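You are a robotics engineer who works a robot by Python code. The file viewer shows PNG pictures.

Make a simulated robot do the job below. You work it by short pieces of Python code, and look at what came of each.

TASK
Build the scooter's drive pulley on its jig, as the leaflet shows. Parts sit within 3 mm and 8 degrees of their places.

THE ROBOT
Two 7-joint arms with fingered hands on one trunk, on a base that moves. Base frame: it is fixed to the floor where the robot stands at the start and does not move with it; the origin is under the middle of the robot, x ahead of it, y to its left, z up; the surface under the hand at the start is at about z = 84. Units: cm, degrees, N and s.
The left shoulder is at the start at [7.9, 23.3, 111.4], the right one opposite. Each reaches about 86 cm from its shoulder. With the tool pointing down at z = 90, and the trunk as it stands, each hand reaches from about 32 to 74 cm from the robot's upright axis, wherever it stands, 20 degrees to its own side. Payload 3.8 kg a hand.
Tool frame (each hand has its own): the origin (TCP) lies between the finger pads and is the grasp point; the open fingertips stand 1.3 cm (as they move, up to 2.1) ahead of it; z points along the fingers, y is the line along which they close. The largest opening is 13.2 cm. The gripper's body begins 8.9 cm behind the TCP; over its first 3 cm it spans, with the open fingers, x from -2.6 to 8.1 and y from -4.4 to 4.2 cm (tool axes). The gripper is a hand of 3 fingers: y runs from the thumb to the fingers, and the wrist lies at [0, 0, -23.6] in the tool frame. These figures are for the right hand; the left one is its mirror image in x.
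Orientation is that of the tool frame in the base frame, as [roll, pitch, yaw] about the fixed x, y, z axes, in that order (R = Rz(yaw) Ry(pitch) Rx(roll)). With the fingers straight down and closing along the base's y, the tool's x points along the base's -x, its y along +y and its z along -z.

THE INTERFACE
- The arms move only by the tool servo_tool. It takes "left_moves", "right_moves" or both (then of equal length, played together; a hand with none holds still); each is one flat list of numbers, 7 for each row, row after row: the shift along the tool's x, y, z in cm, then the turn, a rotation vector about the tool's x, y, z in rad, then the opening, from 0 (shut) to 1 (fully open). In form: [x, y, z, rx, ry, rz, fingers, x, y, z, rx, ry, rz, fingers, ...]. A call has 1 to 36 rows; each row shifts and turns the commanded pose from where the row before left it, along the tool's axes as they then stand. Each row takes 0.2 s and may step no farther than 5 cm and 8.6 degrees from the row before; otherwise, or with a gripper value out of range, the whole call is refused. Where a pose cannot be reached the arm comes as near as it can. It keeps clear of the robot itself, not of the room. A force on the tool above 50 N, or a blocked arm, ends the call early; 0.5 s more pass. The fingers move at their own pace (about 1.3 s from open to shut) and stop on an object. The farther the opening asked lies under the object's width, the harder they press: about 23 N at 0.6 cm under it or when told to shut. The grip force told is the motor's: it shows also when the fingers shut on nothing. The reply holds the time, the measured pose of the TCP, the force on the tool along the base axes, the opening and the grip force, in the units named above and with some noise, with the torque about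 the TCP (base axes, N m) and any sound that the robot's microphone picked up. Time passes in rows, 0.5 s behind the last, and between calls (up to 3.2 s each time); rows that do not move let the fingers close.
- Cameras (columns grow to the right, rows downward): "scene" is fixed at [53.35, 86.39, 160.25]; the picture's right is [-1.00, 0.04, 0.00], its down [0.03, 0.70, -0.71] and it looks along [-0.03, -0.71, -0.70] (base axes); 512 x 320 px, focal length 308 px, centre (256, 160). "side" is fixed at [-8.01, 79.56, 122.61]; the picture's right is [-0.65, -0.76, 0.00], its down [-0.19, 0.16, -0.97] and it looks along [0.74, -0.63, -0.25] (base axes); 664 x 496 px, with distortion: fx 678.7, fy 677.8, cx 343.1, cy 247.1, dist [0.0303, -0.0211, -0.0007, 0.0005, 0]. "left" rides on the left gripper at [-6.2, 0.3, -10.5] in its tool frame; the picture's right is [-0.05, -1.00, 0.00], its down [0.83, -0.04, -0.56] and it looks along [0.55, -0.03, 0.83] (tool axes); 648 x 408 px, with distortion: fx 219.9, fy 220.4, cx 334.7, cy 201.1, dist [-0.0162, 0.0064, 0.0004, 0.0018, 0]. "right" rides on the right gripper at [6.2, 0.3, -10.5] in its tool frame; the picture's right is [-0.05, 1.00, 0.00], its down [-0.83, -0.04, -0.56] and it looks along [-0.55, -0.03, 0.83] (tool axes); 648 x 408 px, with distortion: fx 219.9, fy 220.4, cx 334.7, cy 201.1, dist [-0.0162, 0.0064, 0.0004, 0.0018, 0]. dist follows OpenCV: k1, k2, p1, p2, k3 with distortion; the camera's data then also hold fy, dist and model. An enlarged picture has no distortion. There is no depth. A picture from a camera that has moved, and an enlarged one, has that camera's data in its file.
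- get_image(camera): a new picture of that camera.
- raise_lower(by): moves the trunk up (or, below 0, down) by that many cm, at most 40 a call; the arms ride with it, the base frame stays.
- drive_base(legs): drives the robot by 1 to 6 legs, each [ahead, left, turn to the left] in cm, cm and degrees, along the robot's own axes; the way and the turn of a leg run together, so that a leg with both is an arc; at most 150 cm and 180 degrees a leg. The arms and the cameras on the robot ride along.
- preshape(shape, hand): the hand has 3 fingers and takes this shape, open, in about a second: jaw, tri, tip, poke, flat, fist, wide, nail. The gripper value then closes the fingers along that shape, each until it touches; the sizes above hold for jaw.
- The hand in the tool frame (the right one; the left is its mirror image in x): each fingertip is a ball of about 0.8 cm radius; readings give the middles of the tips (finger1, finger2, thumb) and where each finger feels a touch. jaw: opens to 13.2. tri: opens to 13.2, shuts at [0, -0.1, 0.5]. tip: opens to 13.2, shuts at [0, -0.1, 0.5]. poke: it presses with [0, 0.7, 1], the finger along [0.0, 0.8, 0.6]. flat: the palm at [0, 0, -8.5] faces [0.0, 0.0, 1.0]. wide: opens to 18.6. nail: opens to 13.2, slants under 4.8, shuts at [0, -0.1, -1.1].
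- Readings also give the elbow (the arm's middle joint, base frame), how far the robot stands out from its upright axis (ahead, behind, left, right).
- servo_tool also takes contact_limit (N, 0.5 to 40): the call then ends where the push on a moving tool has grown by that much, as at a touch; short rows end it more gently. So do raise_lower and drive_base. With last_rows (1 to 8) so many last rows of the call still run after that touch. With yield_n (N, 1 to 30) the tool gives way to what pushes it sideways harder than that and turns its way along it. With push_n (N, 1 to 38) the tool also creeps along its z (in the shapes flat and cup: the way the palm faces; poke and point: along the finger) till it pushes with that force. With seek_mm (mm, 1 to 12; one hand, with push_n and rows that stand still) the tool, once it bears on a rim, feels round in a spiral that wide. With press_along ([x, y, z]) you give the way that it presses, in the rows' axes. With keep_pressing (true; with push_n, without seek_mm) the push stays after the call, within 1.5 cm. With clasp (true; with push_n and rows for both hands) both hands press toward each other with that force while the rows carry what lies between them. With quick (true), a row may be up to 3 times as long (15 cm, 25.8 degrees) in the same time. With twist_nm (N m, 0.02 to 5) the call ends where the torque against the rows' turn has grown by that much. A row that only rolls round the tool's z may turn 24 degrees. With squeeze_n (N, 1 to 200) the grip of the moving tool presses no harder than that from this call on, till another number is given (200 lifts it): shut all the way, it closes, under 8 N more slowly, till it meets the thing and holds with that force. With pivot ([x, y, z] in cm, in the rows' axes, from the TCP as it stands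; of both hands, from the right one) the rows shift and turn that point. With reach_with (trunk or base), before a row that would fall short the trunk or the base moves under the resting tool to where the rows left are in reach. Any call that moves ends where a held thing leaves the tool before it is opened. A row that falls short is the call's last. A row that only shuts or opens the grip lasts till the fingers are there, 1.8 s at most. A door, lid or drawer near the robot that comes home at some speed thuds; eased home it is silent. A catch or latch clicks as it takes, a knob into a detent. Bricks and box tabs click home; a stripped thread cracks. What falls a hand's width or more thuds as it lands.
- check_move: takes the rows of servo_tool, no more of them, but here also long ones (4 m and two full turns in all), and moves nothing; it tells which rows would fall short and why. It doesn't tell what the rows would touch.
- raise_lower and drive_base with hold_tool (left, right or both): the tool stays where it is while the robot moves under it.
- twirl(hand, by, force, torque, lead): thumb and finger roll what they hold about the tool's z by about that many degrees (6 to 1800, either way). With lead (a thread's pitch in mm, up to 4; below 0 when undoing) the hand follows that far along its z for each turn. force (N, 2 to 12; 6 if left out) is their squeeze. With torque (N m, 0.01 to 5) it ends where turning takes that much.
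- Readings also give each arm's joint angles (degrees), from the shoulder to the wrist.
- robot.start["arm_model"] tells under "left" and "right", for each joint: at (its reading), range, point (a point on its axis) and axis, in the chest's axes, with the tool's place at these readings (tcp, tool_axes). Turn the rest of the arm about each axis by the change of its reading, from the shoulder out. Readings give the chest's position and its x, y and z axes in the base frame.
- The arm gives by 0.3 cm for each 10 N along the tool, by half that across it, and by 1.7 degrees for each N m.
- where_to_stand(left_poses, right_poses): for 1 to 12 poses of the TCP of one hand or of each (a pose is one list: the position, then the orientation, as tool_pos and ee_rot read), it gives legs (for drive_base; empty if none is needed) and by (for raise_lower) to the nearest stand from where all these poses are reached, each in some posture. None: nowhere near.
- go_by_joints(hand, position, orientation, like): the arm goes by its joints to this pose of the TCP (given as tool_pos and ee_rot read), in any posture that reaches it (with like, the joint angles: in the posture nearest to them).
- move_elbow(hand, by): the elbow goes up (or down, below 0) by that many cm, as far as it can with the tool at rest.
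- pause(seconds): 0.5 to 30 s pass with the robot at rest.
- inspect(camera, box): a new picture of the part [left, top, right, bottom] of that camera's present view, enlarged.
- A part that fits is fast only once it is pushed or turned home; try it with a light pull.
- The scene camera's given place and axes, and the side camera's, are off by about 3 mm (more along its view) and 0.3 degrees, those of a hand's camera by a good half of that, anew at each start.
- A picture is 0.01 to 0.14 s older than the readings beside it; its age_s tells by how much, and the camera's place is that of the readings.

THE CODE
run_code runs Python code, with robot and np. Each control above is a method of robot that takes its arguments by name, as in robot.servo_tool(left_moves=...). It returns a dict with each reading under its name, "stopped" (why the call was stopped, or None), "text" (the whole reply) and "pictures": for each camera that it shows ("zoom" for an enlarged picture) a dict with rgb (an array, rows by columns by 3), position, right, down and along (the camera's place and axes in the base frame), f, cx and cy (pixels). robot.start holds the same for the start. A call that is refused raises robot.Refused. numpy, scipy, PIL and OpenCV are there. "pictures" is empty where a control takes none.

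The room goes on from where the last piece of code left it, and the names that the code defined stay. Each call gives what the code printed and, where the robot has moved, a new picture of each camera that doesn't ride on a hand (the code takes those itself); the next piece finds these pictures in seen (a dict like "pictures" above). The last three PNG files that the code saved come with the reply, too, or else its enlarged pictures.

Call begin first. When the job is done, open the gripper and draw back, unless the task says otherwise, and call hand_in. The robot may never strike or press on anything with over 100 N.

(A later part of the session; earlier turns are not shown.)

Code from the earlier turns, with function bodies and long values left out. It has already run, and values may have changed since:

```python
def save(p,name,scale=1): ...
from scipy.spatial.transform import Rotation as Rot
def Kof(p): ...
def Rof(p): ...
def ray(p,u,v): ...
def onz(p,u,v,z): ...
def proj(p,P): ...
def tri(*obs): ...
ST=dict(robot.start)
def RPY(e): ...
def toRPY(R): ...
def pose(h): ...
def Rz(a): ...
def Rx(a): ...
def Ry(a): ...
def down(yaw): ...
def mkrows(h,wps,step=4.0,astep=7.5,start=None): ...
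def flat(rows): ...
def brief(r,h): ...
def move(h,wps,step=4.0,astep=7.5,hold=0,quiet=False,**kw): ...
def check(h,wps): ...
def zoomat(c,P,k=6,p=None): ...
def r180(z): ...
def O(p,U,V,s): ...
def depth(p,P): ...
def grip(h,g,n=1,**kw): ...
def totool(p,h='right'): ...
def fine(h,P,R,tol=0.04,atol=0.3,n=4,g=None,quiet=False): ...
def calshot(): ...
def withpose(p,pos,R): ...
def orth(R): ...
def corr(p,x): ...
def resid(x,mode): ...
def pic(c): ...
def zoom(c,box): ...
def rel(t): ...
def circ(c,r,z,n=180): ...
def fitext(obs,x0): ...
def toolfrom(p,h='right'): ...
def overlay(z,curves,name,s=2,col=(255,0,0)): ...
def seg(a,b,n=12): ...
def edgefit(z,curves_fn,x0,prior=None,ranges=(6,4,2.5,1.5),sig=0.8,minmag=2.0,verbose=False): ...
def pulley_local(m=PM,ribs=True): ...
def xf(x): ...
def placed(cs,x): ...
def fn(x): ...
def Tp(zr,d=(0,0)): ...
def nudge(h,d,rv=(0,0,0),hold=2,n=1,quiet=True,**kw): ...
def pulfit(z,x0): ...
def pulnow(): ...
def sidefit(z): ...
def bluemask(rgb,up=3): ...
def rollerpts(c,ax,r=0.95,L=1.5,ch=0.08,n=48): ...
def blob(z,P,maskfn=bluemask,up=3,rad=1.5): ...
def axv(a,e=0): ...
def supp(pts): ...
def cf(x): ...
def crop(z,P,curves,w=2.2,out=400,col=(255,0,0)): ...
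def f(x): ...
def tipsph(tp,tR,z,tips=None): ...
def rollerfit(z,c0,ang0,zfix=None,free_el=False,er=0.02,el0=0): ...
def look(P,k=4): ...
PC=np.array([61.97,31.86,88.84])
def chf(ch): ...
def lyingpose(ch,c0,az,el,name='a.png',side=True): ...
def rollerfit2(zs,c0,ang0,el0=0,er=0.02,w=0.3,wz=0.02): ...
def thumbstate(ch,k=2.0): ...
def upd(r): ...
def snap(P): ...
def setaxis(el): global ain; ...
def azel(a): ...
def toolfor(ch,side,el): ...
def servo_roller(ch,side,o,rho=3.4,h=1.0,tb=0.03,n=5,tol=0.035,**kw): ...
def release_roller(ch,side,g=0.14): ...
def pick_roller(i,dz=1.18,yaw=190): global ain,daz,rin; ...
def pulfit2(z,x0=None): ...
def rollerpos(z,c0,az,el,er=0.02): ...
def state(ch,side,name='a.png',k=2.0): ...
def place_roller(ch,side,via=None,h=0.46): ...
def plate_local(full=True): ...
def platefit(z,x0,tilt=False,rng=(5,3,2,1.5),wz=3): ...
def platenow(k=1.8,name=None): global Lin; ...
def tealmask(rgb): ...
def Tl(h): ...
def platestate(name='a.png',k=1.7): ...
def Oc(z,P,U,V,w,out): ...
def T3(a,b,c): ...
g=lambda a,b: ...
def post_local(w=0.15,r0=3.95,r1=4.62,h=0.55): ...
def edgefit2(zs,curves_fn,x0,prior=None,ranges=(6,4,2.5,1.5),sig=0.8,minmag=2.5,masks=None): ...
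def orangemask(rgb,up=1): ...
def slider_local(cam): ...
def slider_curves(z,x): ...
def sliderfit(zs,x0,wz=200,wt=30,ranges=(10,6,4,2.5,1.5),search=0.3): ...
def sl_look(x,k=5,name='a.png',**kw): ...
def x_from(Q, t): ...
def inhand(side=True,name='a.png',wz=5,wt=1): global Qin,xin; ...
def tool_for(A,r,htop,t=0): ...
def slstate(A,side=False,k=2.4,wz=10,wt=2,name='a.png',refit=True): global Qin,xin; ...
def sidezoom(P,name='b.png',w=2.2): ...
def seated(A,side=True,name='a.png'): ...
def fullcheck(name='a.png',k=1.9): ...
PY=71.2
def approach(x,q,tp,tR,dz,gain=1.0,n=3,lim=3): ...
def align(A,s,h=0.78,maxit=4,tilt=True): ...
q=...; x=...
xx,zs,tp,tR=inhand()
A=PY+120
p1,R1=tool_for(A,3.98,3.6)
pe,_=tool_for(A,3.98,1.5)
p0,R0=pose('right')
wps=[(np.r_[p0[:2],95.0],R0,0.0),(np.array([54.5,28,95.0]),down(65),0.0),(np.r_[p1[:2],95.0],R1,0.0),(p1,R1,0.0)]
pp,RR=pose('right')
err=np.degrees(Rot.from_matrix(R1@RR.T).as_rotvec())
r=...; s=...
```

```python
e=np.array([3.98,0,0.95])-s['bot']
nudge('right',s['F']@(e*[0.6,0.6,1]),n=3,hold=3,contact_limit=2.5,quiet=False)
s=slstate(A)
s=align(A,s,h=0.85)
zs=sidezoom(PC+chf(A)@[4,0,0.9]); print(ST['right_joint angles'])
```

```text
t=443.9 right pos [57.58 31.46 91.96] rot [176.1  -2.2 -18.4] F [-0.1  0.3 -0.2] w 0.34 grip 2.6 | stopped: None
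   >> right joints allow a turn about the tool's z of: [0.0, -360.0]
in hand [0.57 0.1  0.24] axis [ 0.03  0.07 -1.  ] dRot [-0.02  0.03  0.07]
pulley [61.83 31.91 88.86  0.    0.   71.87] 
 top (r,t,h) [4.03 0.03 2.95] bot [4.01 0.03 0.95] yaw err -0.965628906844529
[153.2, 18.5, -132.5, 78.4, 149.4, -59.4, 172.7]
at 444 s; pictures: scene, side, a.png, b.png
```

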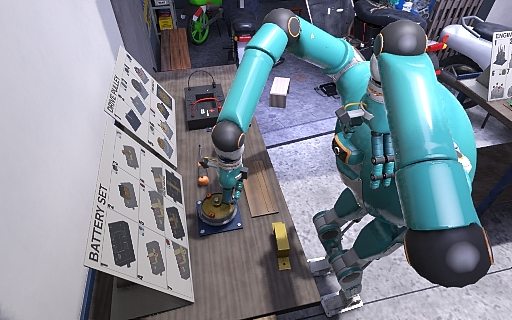

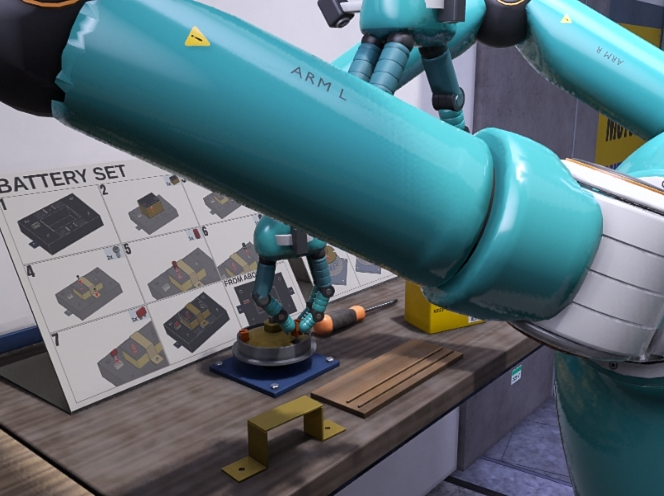

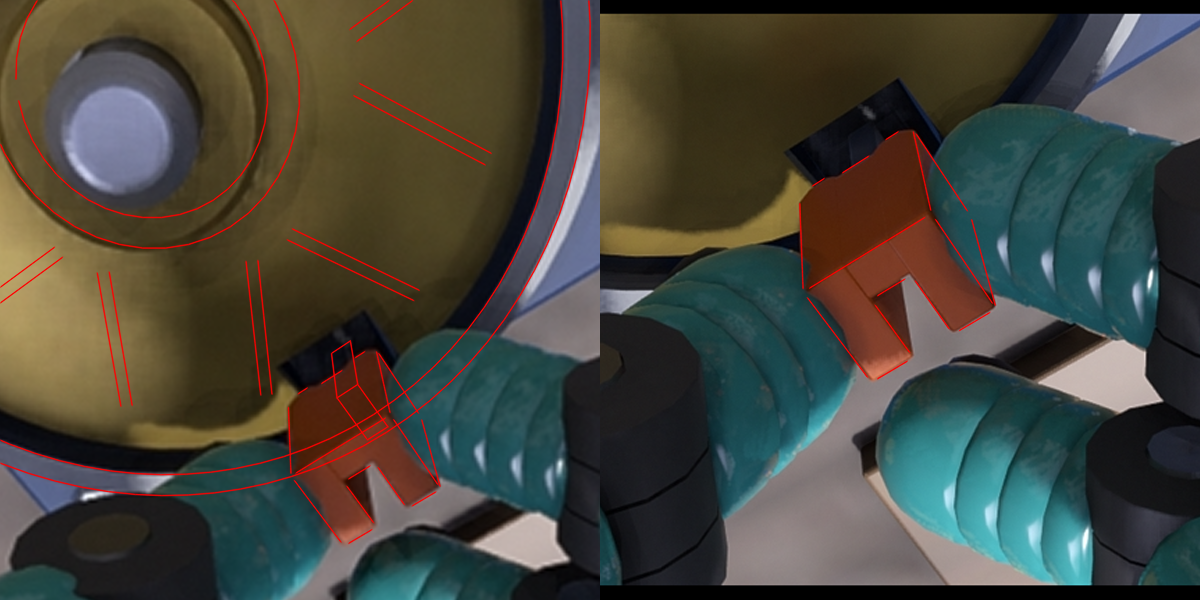

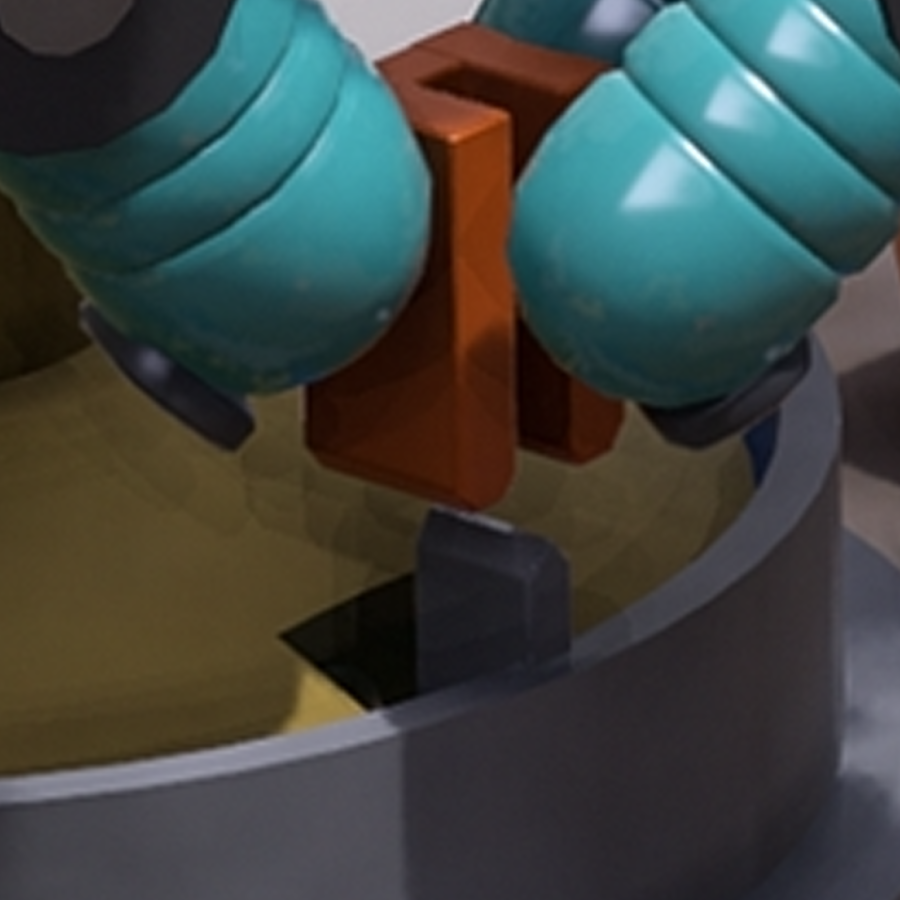

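```python
nudge('right',s['F']@np.array([-0.045,-0.035,-0.15]),n=1,hold=3,contact_limit=2.0,quiet=False)
s=slstate(A)
zs=sidezoom(PC+chf(A)@[4,0,0.9])
```

```text
t=444.9 right pos [57.57 31.41 91.84] rot [176.1  -2.2 -18.4] F [0.  0.9 0.2] w 0.34 grip 2.7 | stopped: None
   >> right joints allow a turn about the tool's z of: [0.0, -360.0]
in hand [0.56 0.1  0.25] axis [ 0.03  0.07 -1.  ] dRot [ 0.04 -0.    0.03]
pulley [61.91 31.95 88.76  0.    0.   71.73] 
 top (r,t,h) [4.04 0.03 2.83] bot [4.02 0.04 0.83] yaw err -0.8649313720013652
at 445 s; pictures: scene, side, a.png, b.png
```

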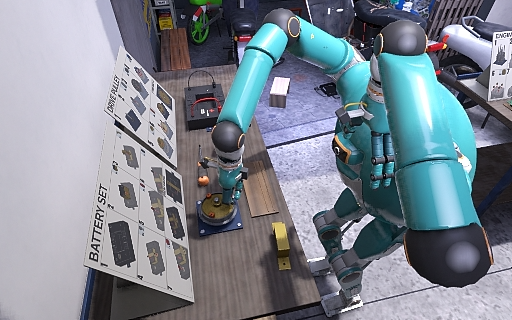

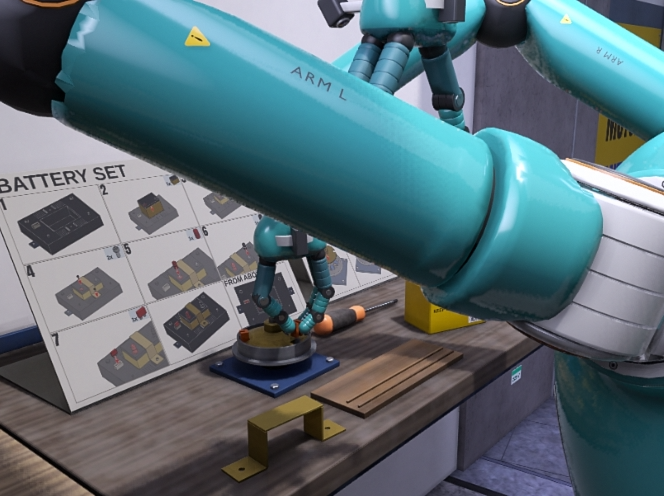

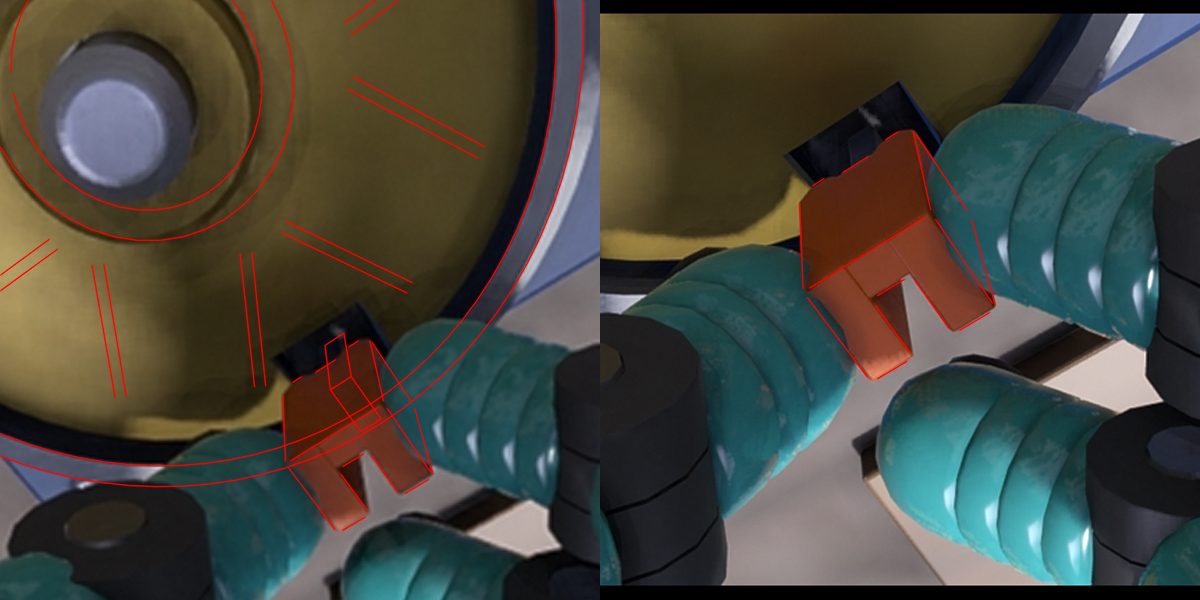

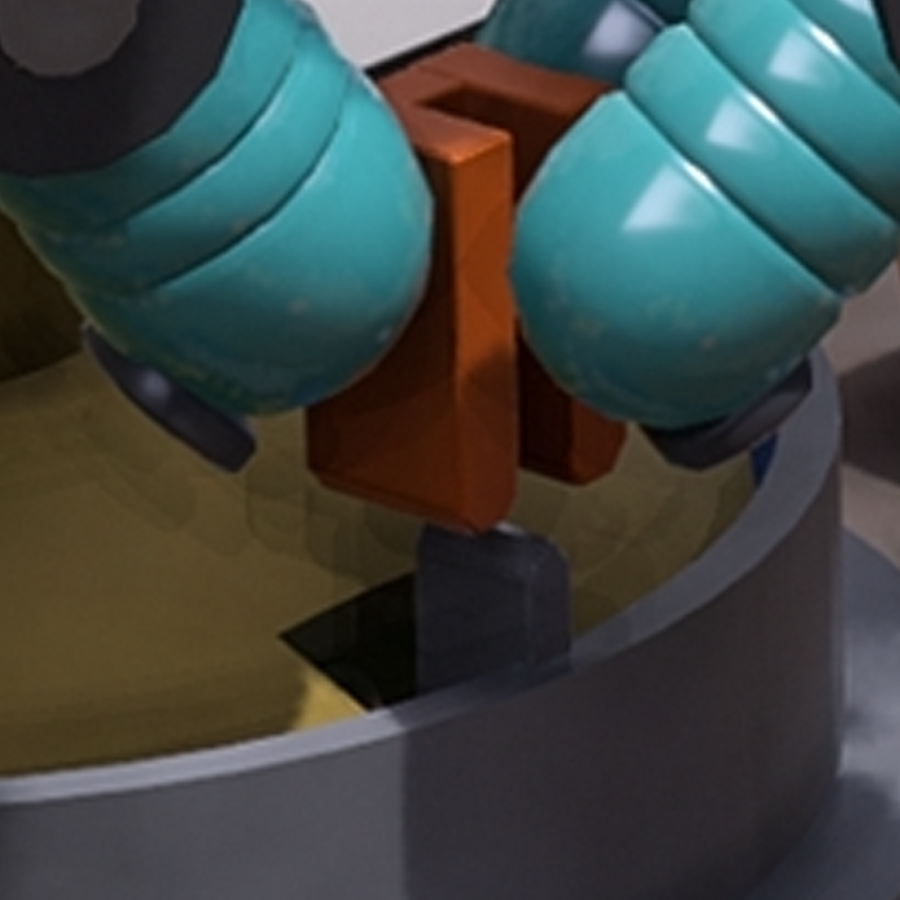

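```python
nudge('right',s['F']@np.array([-0.05,-0.04,0.0]),n=1,hold=3,contact_limit=2.0,quiet=False)
s=slstate(A)
zs=sidezoom(PC+chf(A)@[4,0,0.9])
```

```text
t=445.9 right pos [57.72 31.48 91.89] rot [176.2  -2.3 -18.4] F [-0.1  0.7 -1. ] w 0.34 grip 3.2 | stopped: None
   >> right joints allow a turn about the tool's z of: [0.0, -360.0]
in hand [0.56 0.1  0.25] axis [ 0.03  0.07 -1.  ] dRot [-0.02  0.05 -0.02]
pulley [61.98 31.98 88.92  0.    0.   71.53] 
 top (r,t,h) [ 3.91 -0.02  2.84] bot [ 3.89 -0.02  0.84] yaw err -0.6087871577560691
at 446 s; pictures: scene, side, a.png, b.png
```

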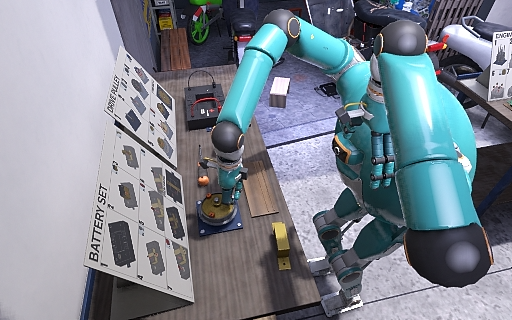

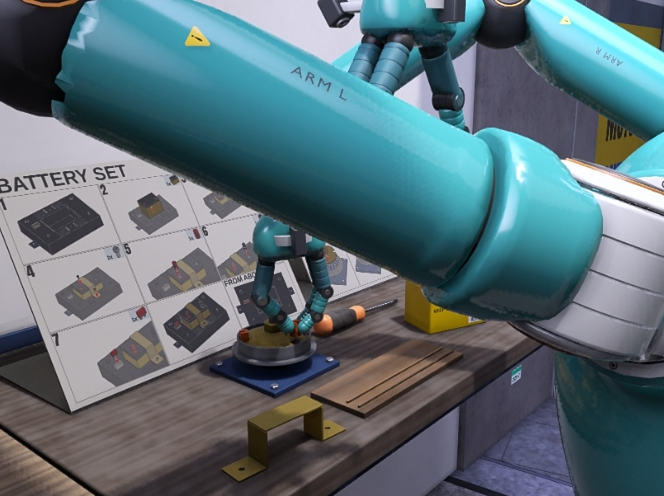

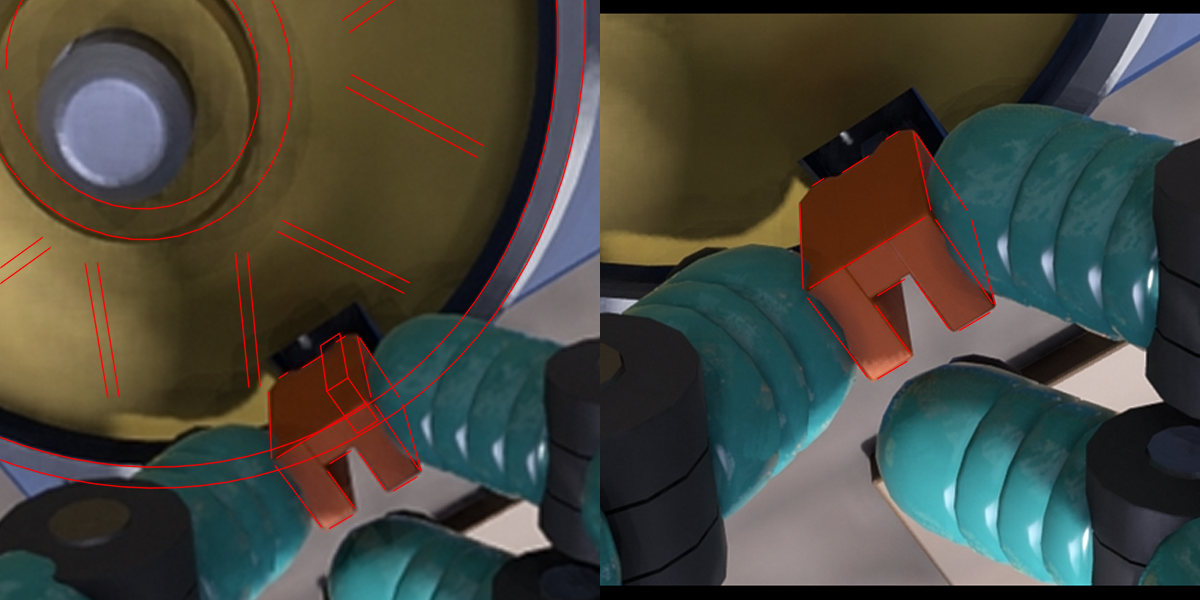

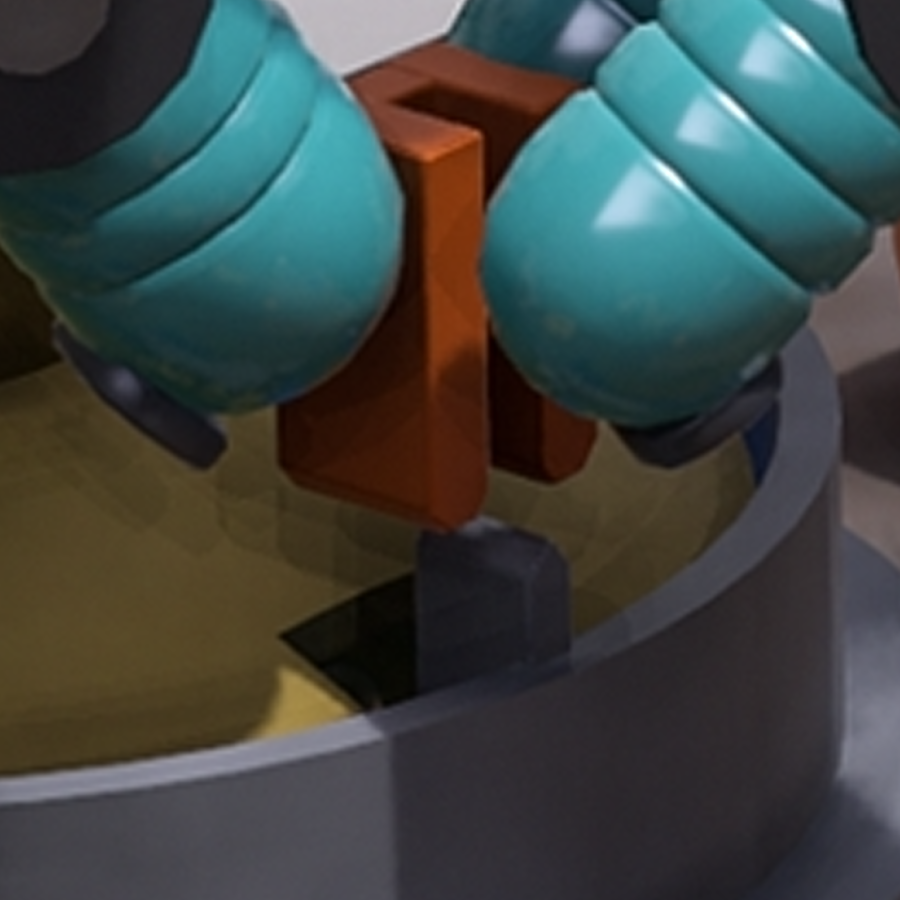

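```python
nudge('right',s['F']@np.array([0.025,0.015,-0.55]),n=4,hold=3,contact_limit=2.0,quiet=False); print(ST.get('right_mean force'),ST.get('right_touch'))
s=slstate(A)
zs=sidezoom(PC+chf(A)@[4,0,0.9])
```

```text
t=447.5 right pos [57.6  31.44 91.23] rot [176.2  -2.3 -18.4] F [ 0.  -0.4  0. ] w 0.34 grip 3.1 | stopped: None
   >> right joints allow a turn about the tool's z of: [0.0, -360.0]
[0.25, 0.41, -0.15] [[0.79, 0.63, 0.55], None, [0.39, -0.5, 0.47]]
in hand [0.57 0.1  0.22] axis [ 0.02  0.08 -1.  ] dRot [0.87 0.61 0.4 ]
pulley [61.98 31.92 88.89  0.    0.   71.4 ] 
 top (r,t,h) [4.03 0.02 2.29] bot [3.98 0.   0.29] yaw err -0.8208684714053334
at 448 s; pictures: scene, side, a.png, b.png
```

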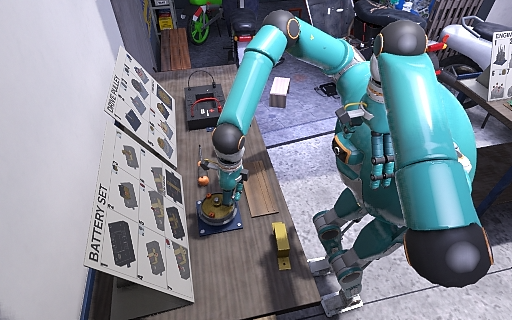

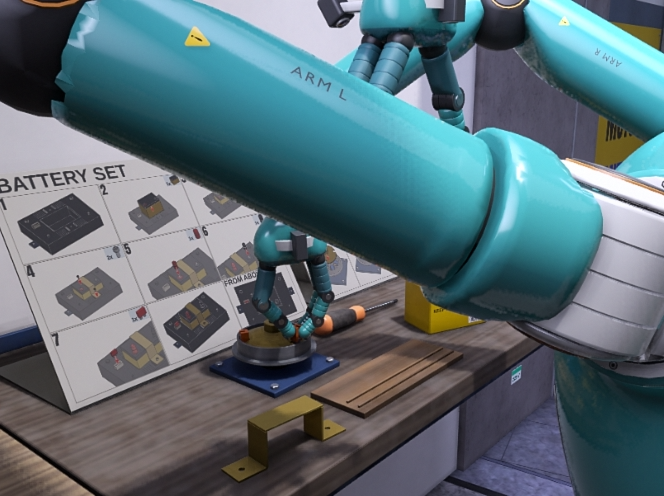

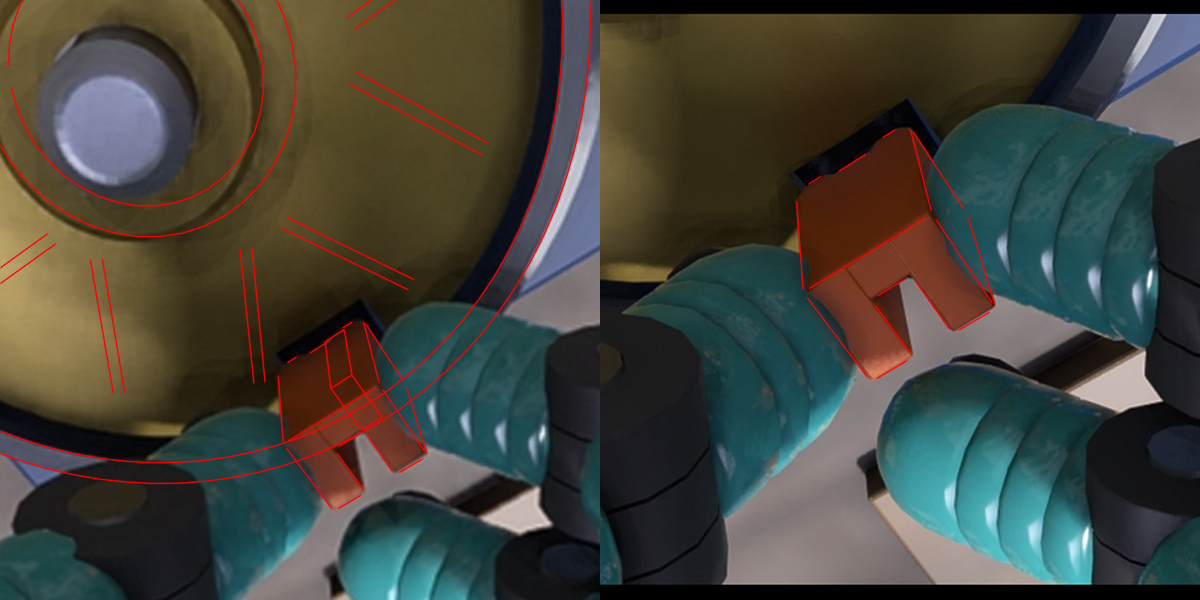

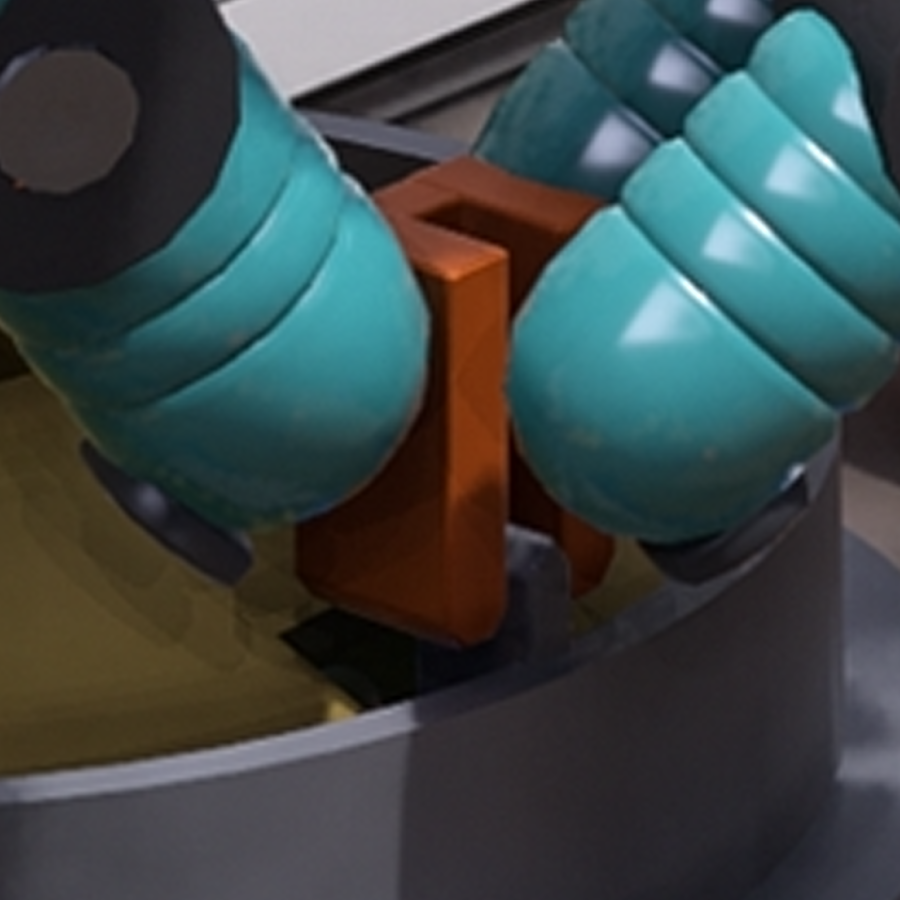

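```python
nudge('right',s['F']@np.array([-0.02,-0.01,-0.52]),n=4,hold=3,contact_limit=2.0,quiet=False); print(ST.get('right_mean force'),ST.get('right_touch'))
s=slstate(A,wz=200,wt=30,refit=False)
zs=sidezoom(PC+chf(A)@[4,0,0.9])
```

```text
t=449.1 right pos [57.55 31.46 90.75] rot [176.   -2.1 -18.4] F [ 0.5 -0.2 -0.2] w 0.34 grip 2.8 | stopped: None
   >> right joints allow a turn about the tool's z of: [0.0, -360.0]
[0.4, -0.03, 0.16] [[0.8, 0.57, 0.6], None, [0.43, -0.5, 0.41]]
in hand [0.58 0.1  0.22] axis [ 0.02  0.08 -1.  ] dRot [-0.    0.    0.02]
pulley [61.99 32.04 88.89  0.    0.   71.03] 
 top (r,t,h) [4.01 0.01 1.8 ] bot [ 3.95 -0.01 -0.2 ] yaw err -0.48235775990775664
at 449 s; pictures: scene, side, a.png, b.png
```

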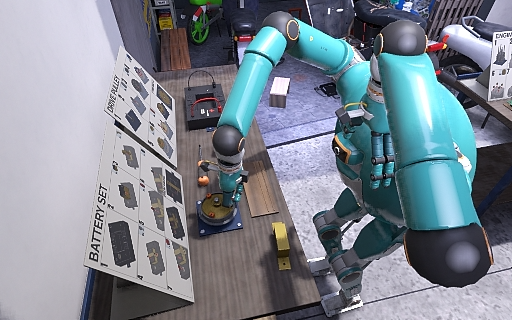

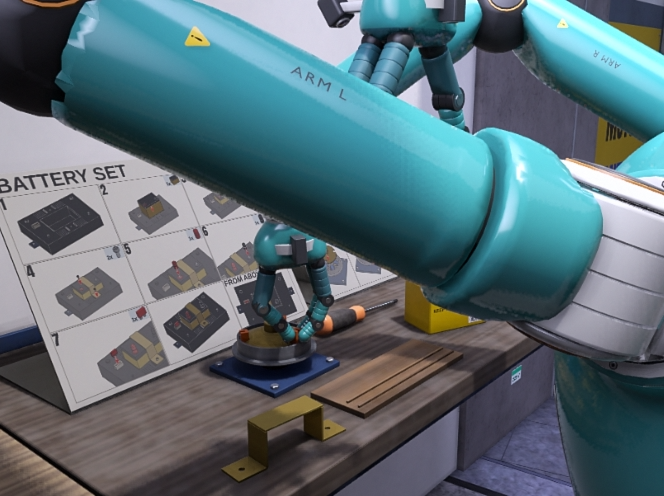

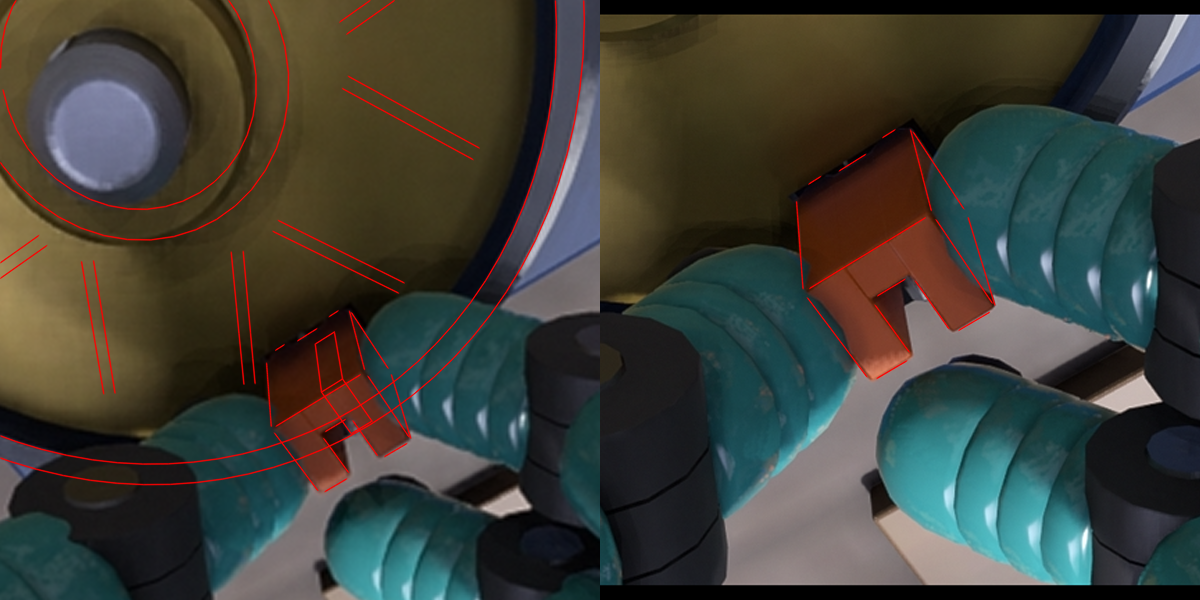

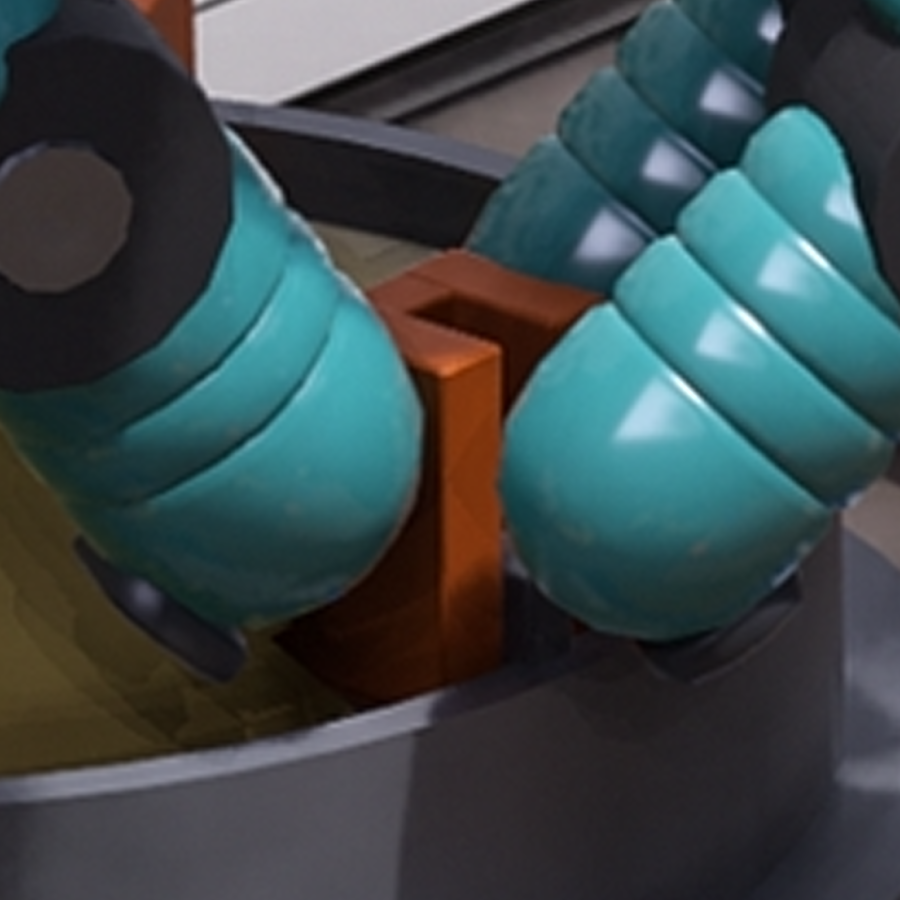

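```python
r=grip('right',0.115,n=1,squeeze_n=20)
nudge('right',[0,0,0],hold=2)
zs=sidezoom(PC+chf(A)@[4,0,0.9],'c.png')
nudge('right',[0,0,2.5],n=4,quiet=False)
xp,xx,zp=seated(A)
```

```text
t=450.4 right pos [57.55 31.46 90.76] rot [176.   -2.1 -18.4] F [ 0.5  0.3 -0.5] w 1.4 grip 0.0 | stopped: None
   >> right joints allow a turn about the tool's z of: [0.0, -360.0]
{'right_fingertips': [[1.24, 1.64, 0.53], [-1.16, 1.44, 0.64], [0.03, -1.7, 0.42]]}
t=452.4 right pos [57.56 31.44 93.29] rot [176.2  -2.1 -18.4] F [ 0.2 -0.3  0.7] w 1.46 grip 0.0 | stopped: None
   >> right joints allow a turn about the tool's z of: [0.0, -360.0]
pulley [62.   31.93 88.77  0.    0.   71.29] slider top [ 3.96 -0.04  1.13] [-0.18 -0.04] -1.3699094857791465
at 452 s; pictures: scene, side, c.png, a.png
```

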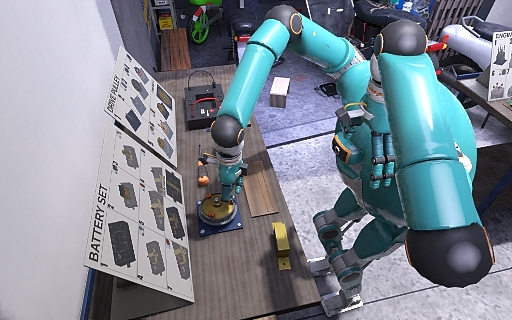

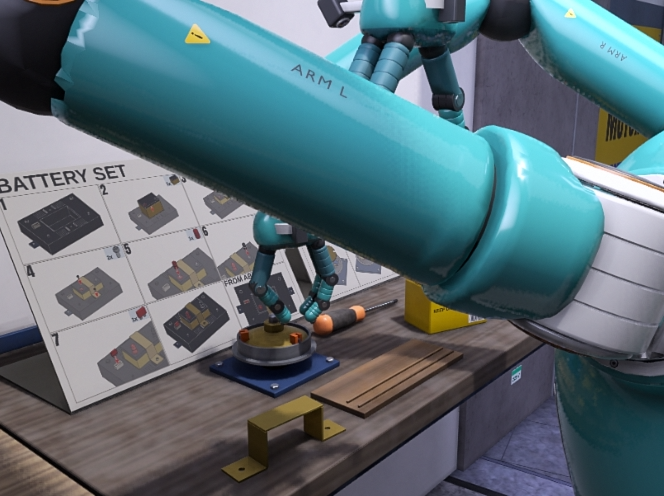

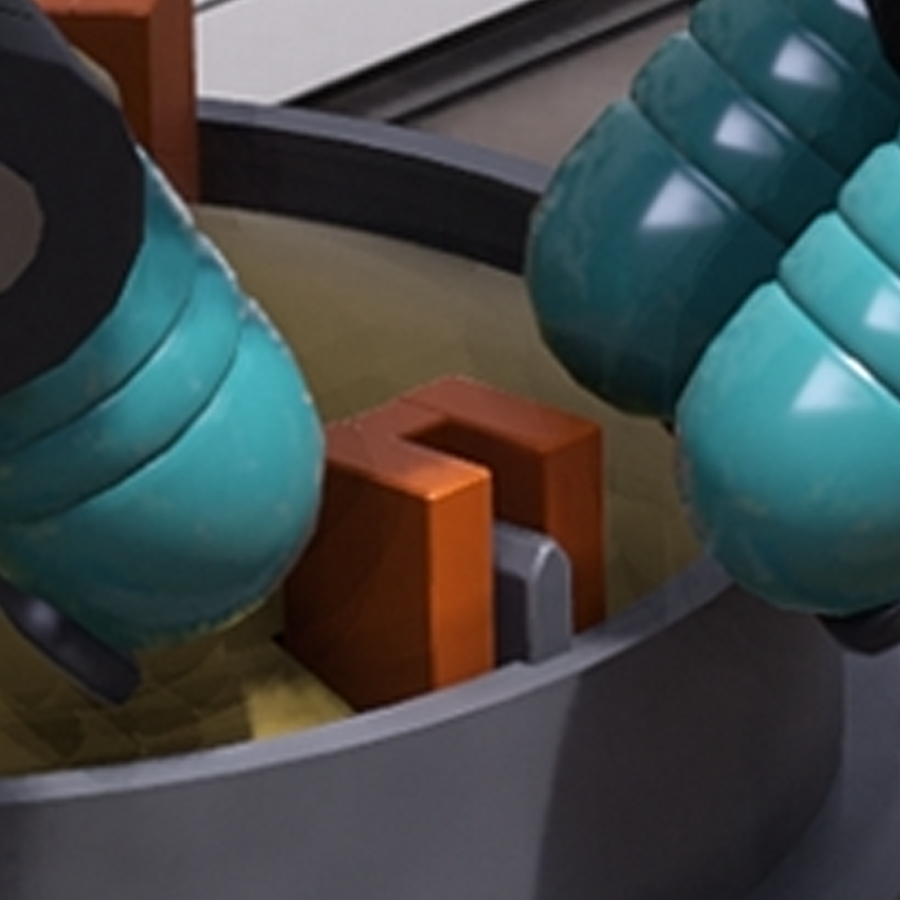

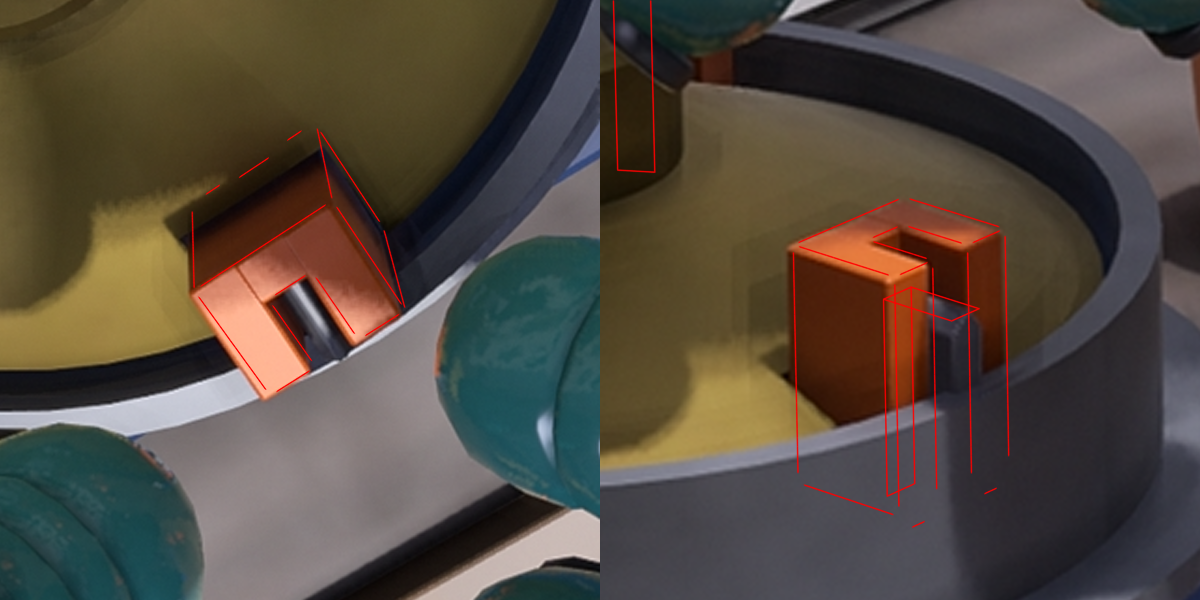

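```python
p0,R0=pose('right')
wps=[(np.r_[p0[:2],97.0],R0,0.115),(np.array([57,30,98.0]),down(60),0.5),(np.array([60,31.5,98.0]),down(130),1.0),(np.array([63,31.8,97.0]),down(180),1.0)]
c=check('right',wps)
r=move('right',wps,step=3,astep=7.5,hold=3,squeeze_n=200)
xp,xq,zp=fullcheck(k=2.4)
zs=sidezoom(PC+[0,0,-0.5],'b.png',w=6.3)
save(pic('right'),'c.png',2)
```

```text
every row is in reach
right fingertips at the last pose, as now bent (base frame): [[61.8, 33.5, 96.5], [64.2, 33.4, 96.5], [63.0, 30.3, 96.6]]
t=459.1 right pos [63.09 31.85 97.01] rot [180.   -0.1 179.8] F [-0.5 -0.3  0.7] w 13.16 grip 0.1 | stopped: None
   >> right joints allow a turn about the tool's z of: [210.0, -150.0]
pulley [62.02 31.79 88.73  0.    0.   71.57] 
plate rel [-0.02 -0.03  1.91] -1.072919011806178 
 with tilt [-0.02 -0.02  1.91] [0.   0.02] -1.1513633994399157
at 459 s; pictures: scene, side, a.png, b.png, c.png
```

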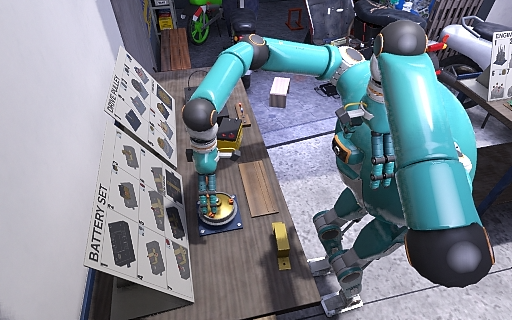

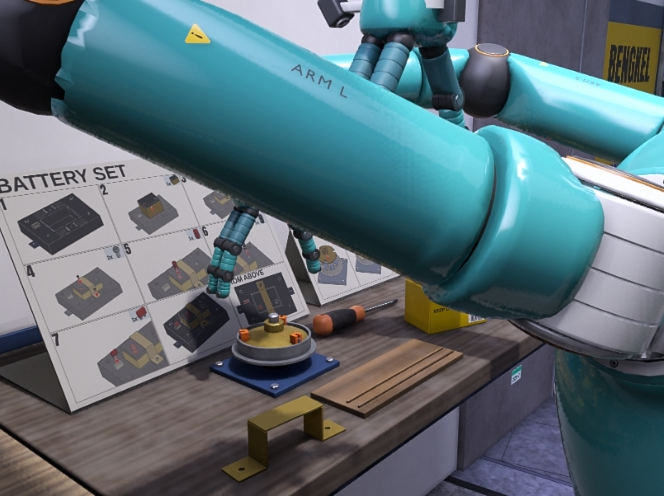

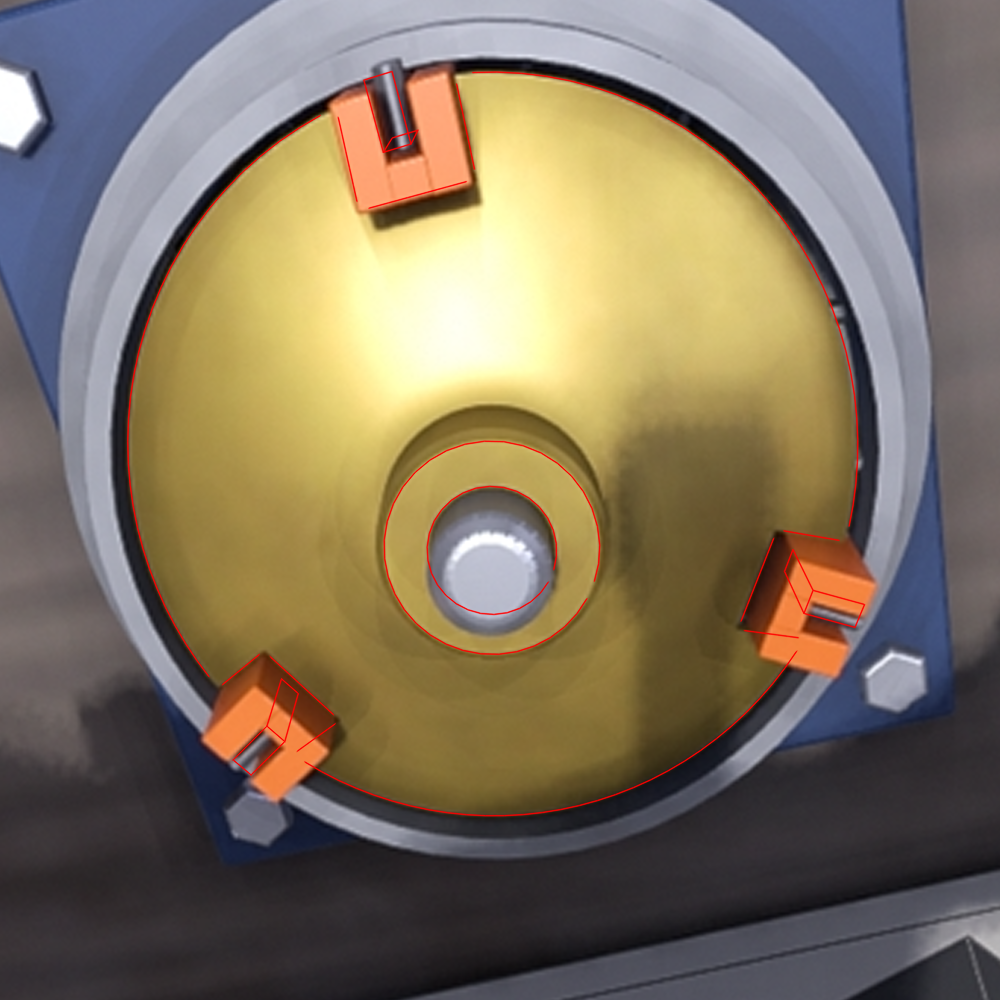

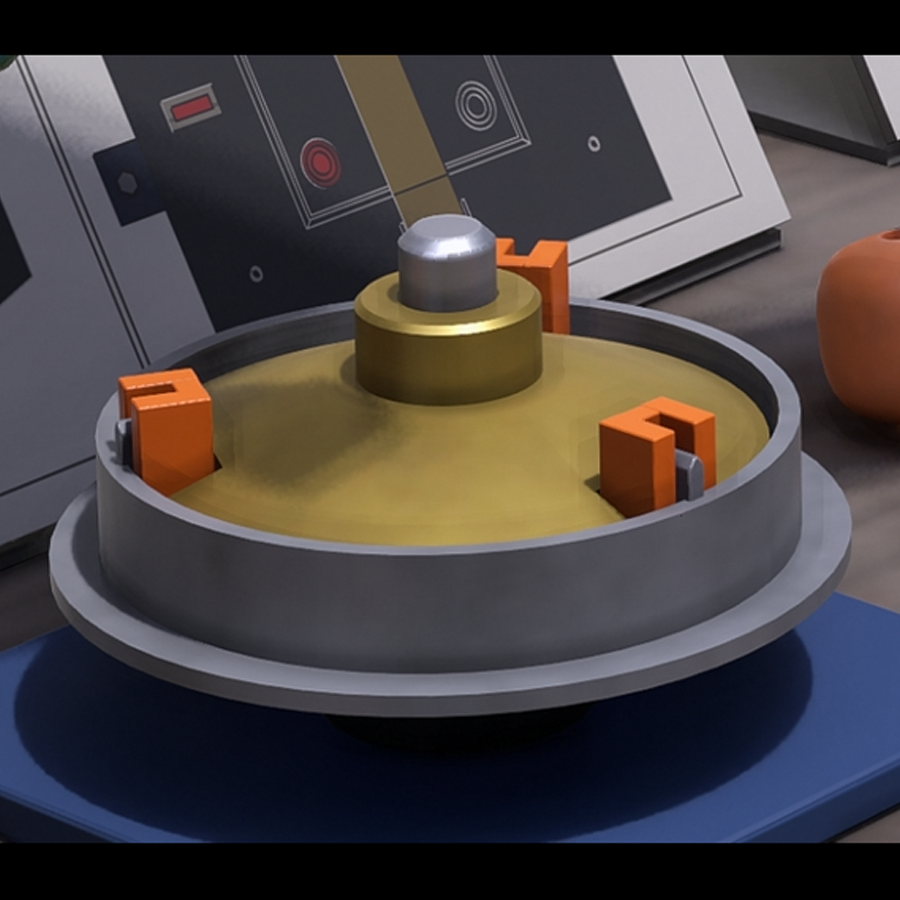

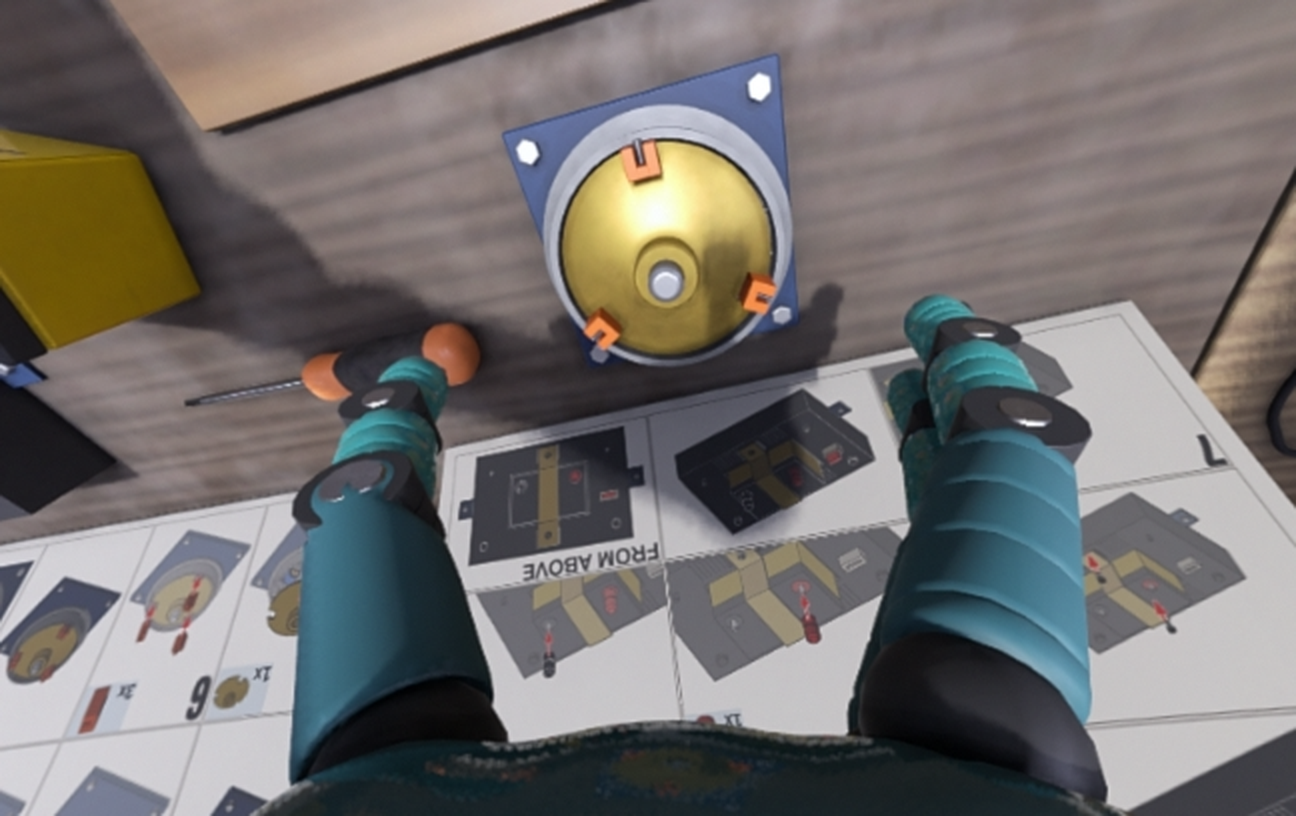

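```python
wps=[(np.array([61,31,101.0]),down(180),1.0),(np.array([60,12,101.0]),down(190),1.0)]
c=check('right',wps)
r=move('right',wps,step=3,astep=7.5,hold=2)
p=pic('right'); save(p,'a.png',2)
```

```text
every row is in reach
right fingertips at the last pose, as now bent (base frame): [[57.5, 19.1, 100.5], [59.9, 19.5, 100.5], [61.3, 4.6, 100.6]]
t=461.5 right pos [ 60.12  12.05 100.85] rot [ 180.    0. -170.] F [-0.4  0.6  0.2] w 13.16 grip 0.0 | stopped: None
   >> right joints allow a turn about the tool's z of: [220.0, -140.0]
at 462 s; pictures: scene, side, a.png
```

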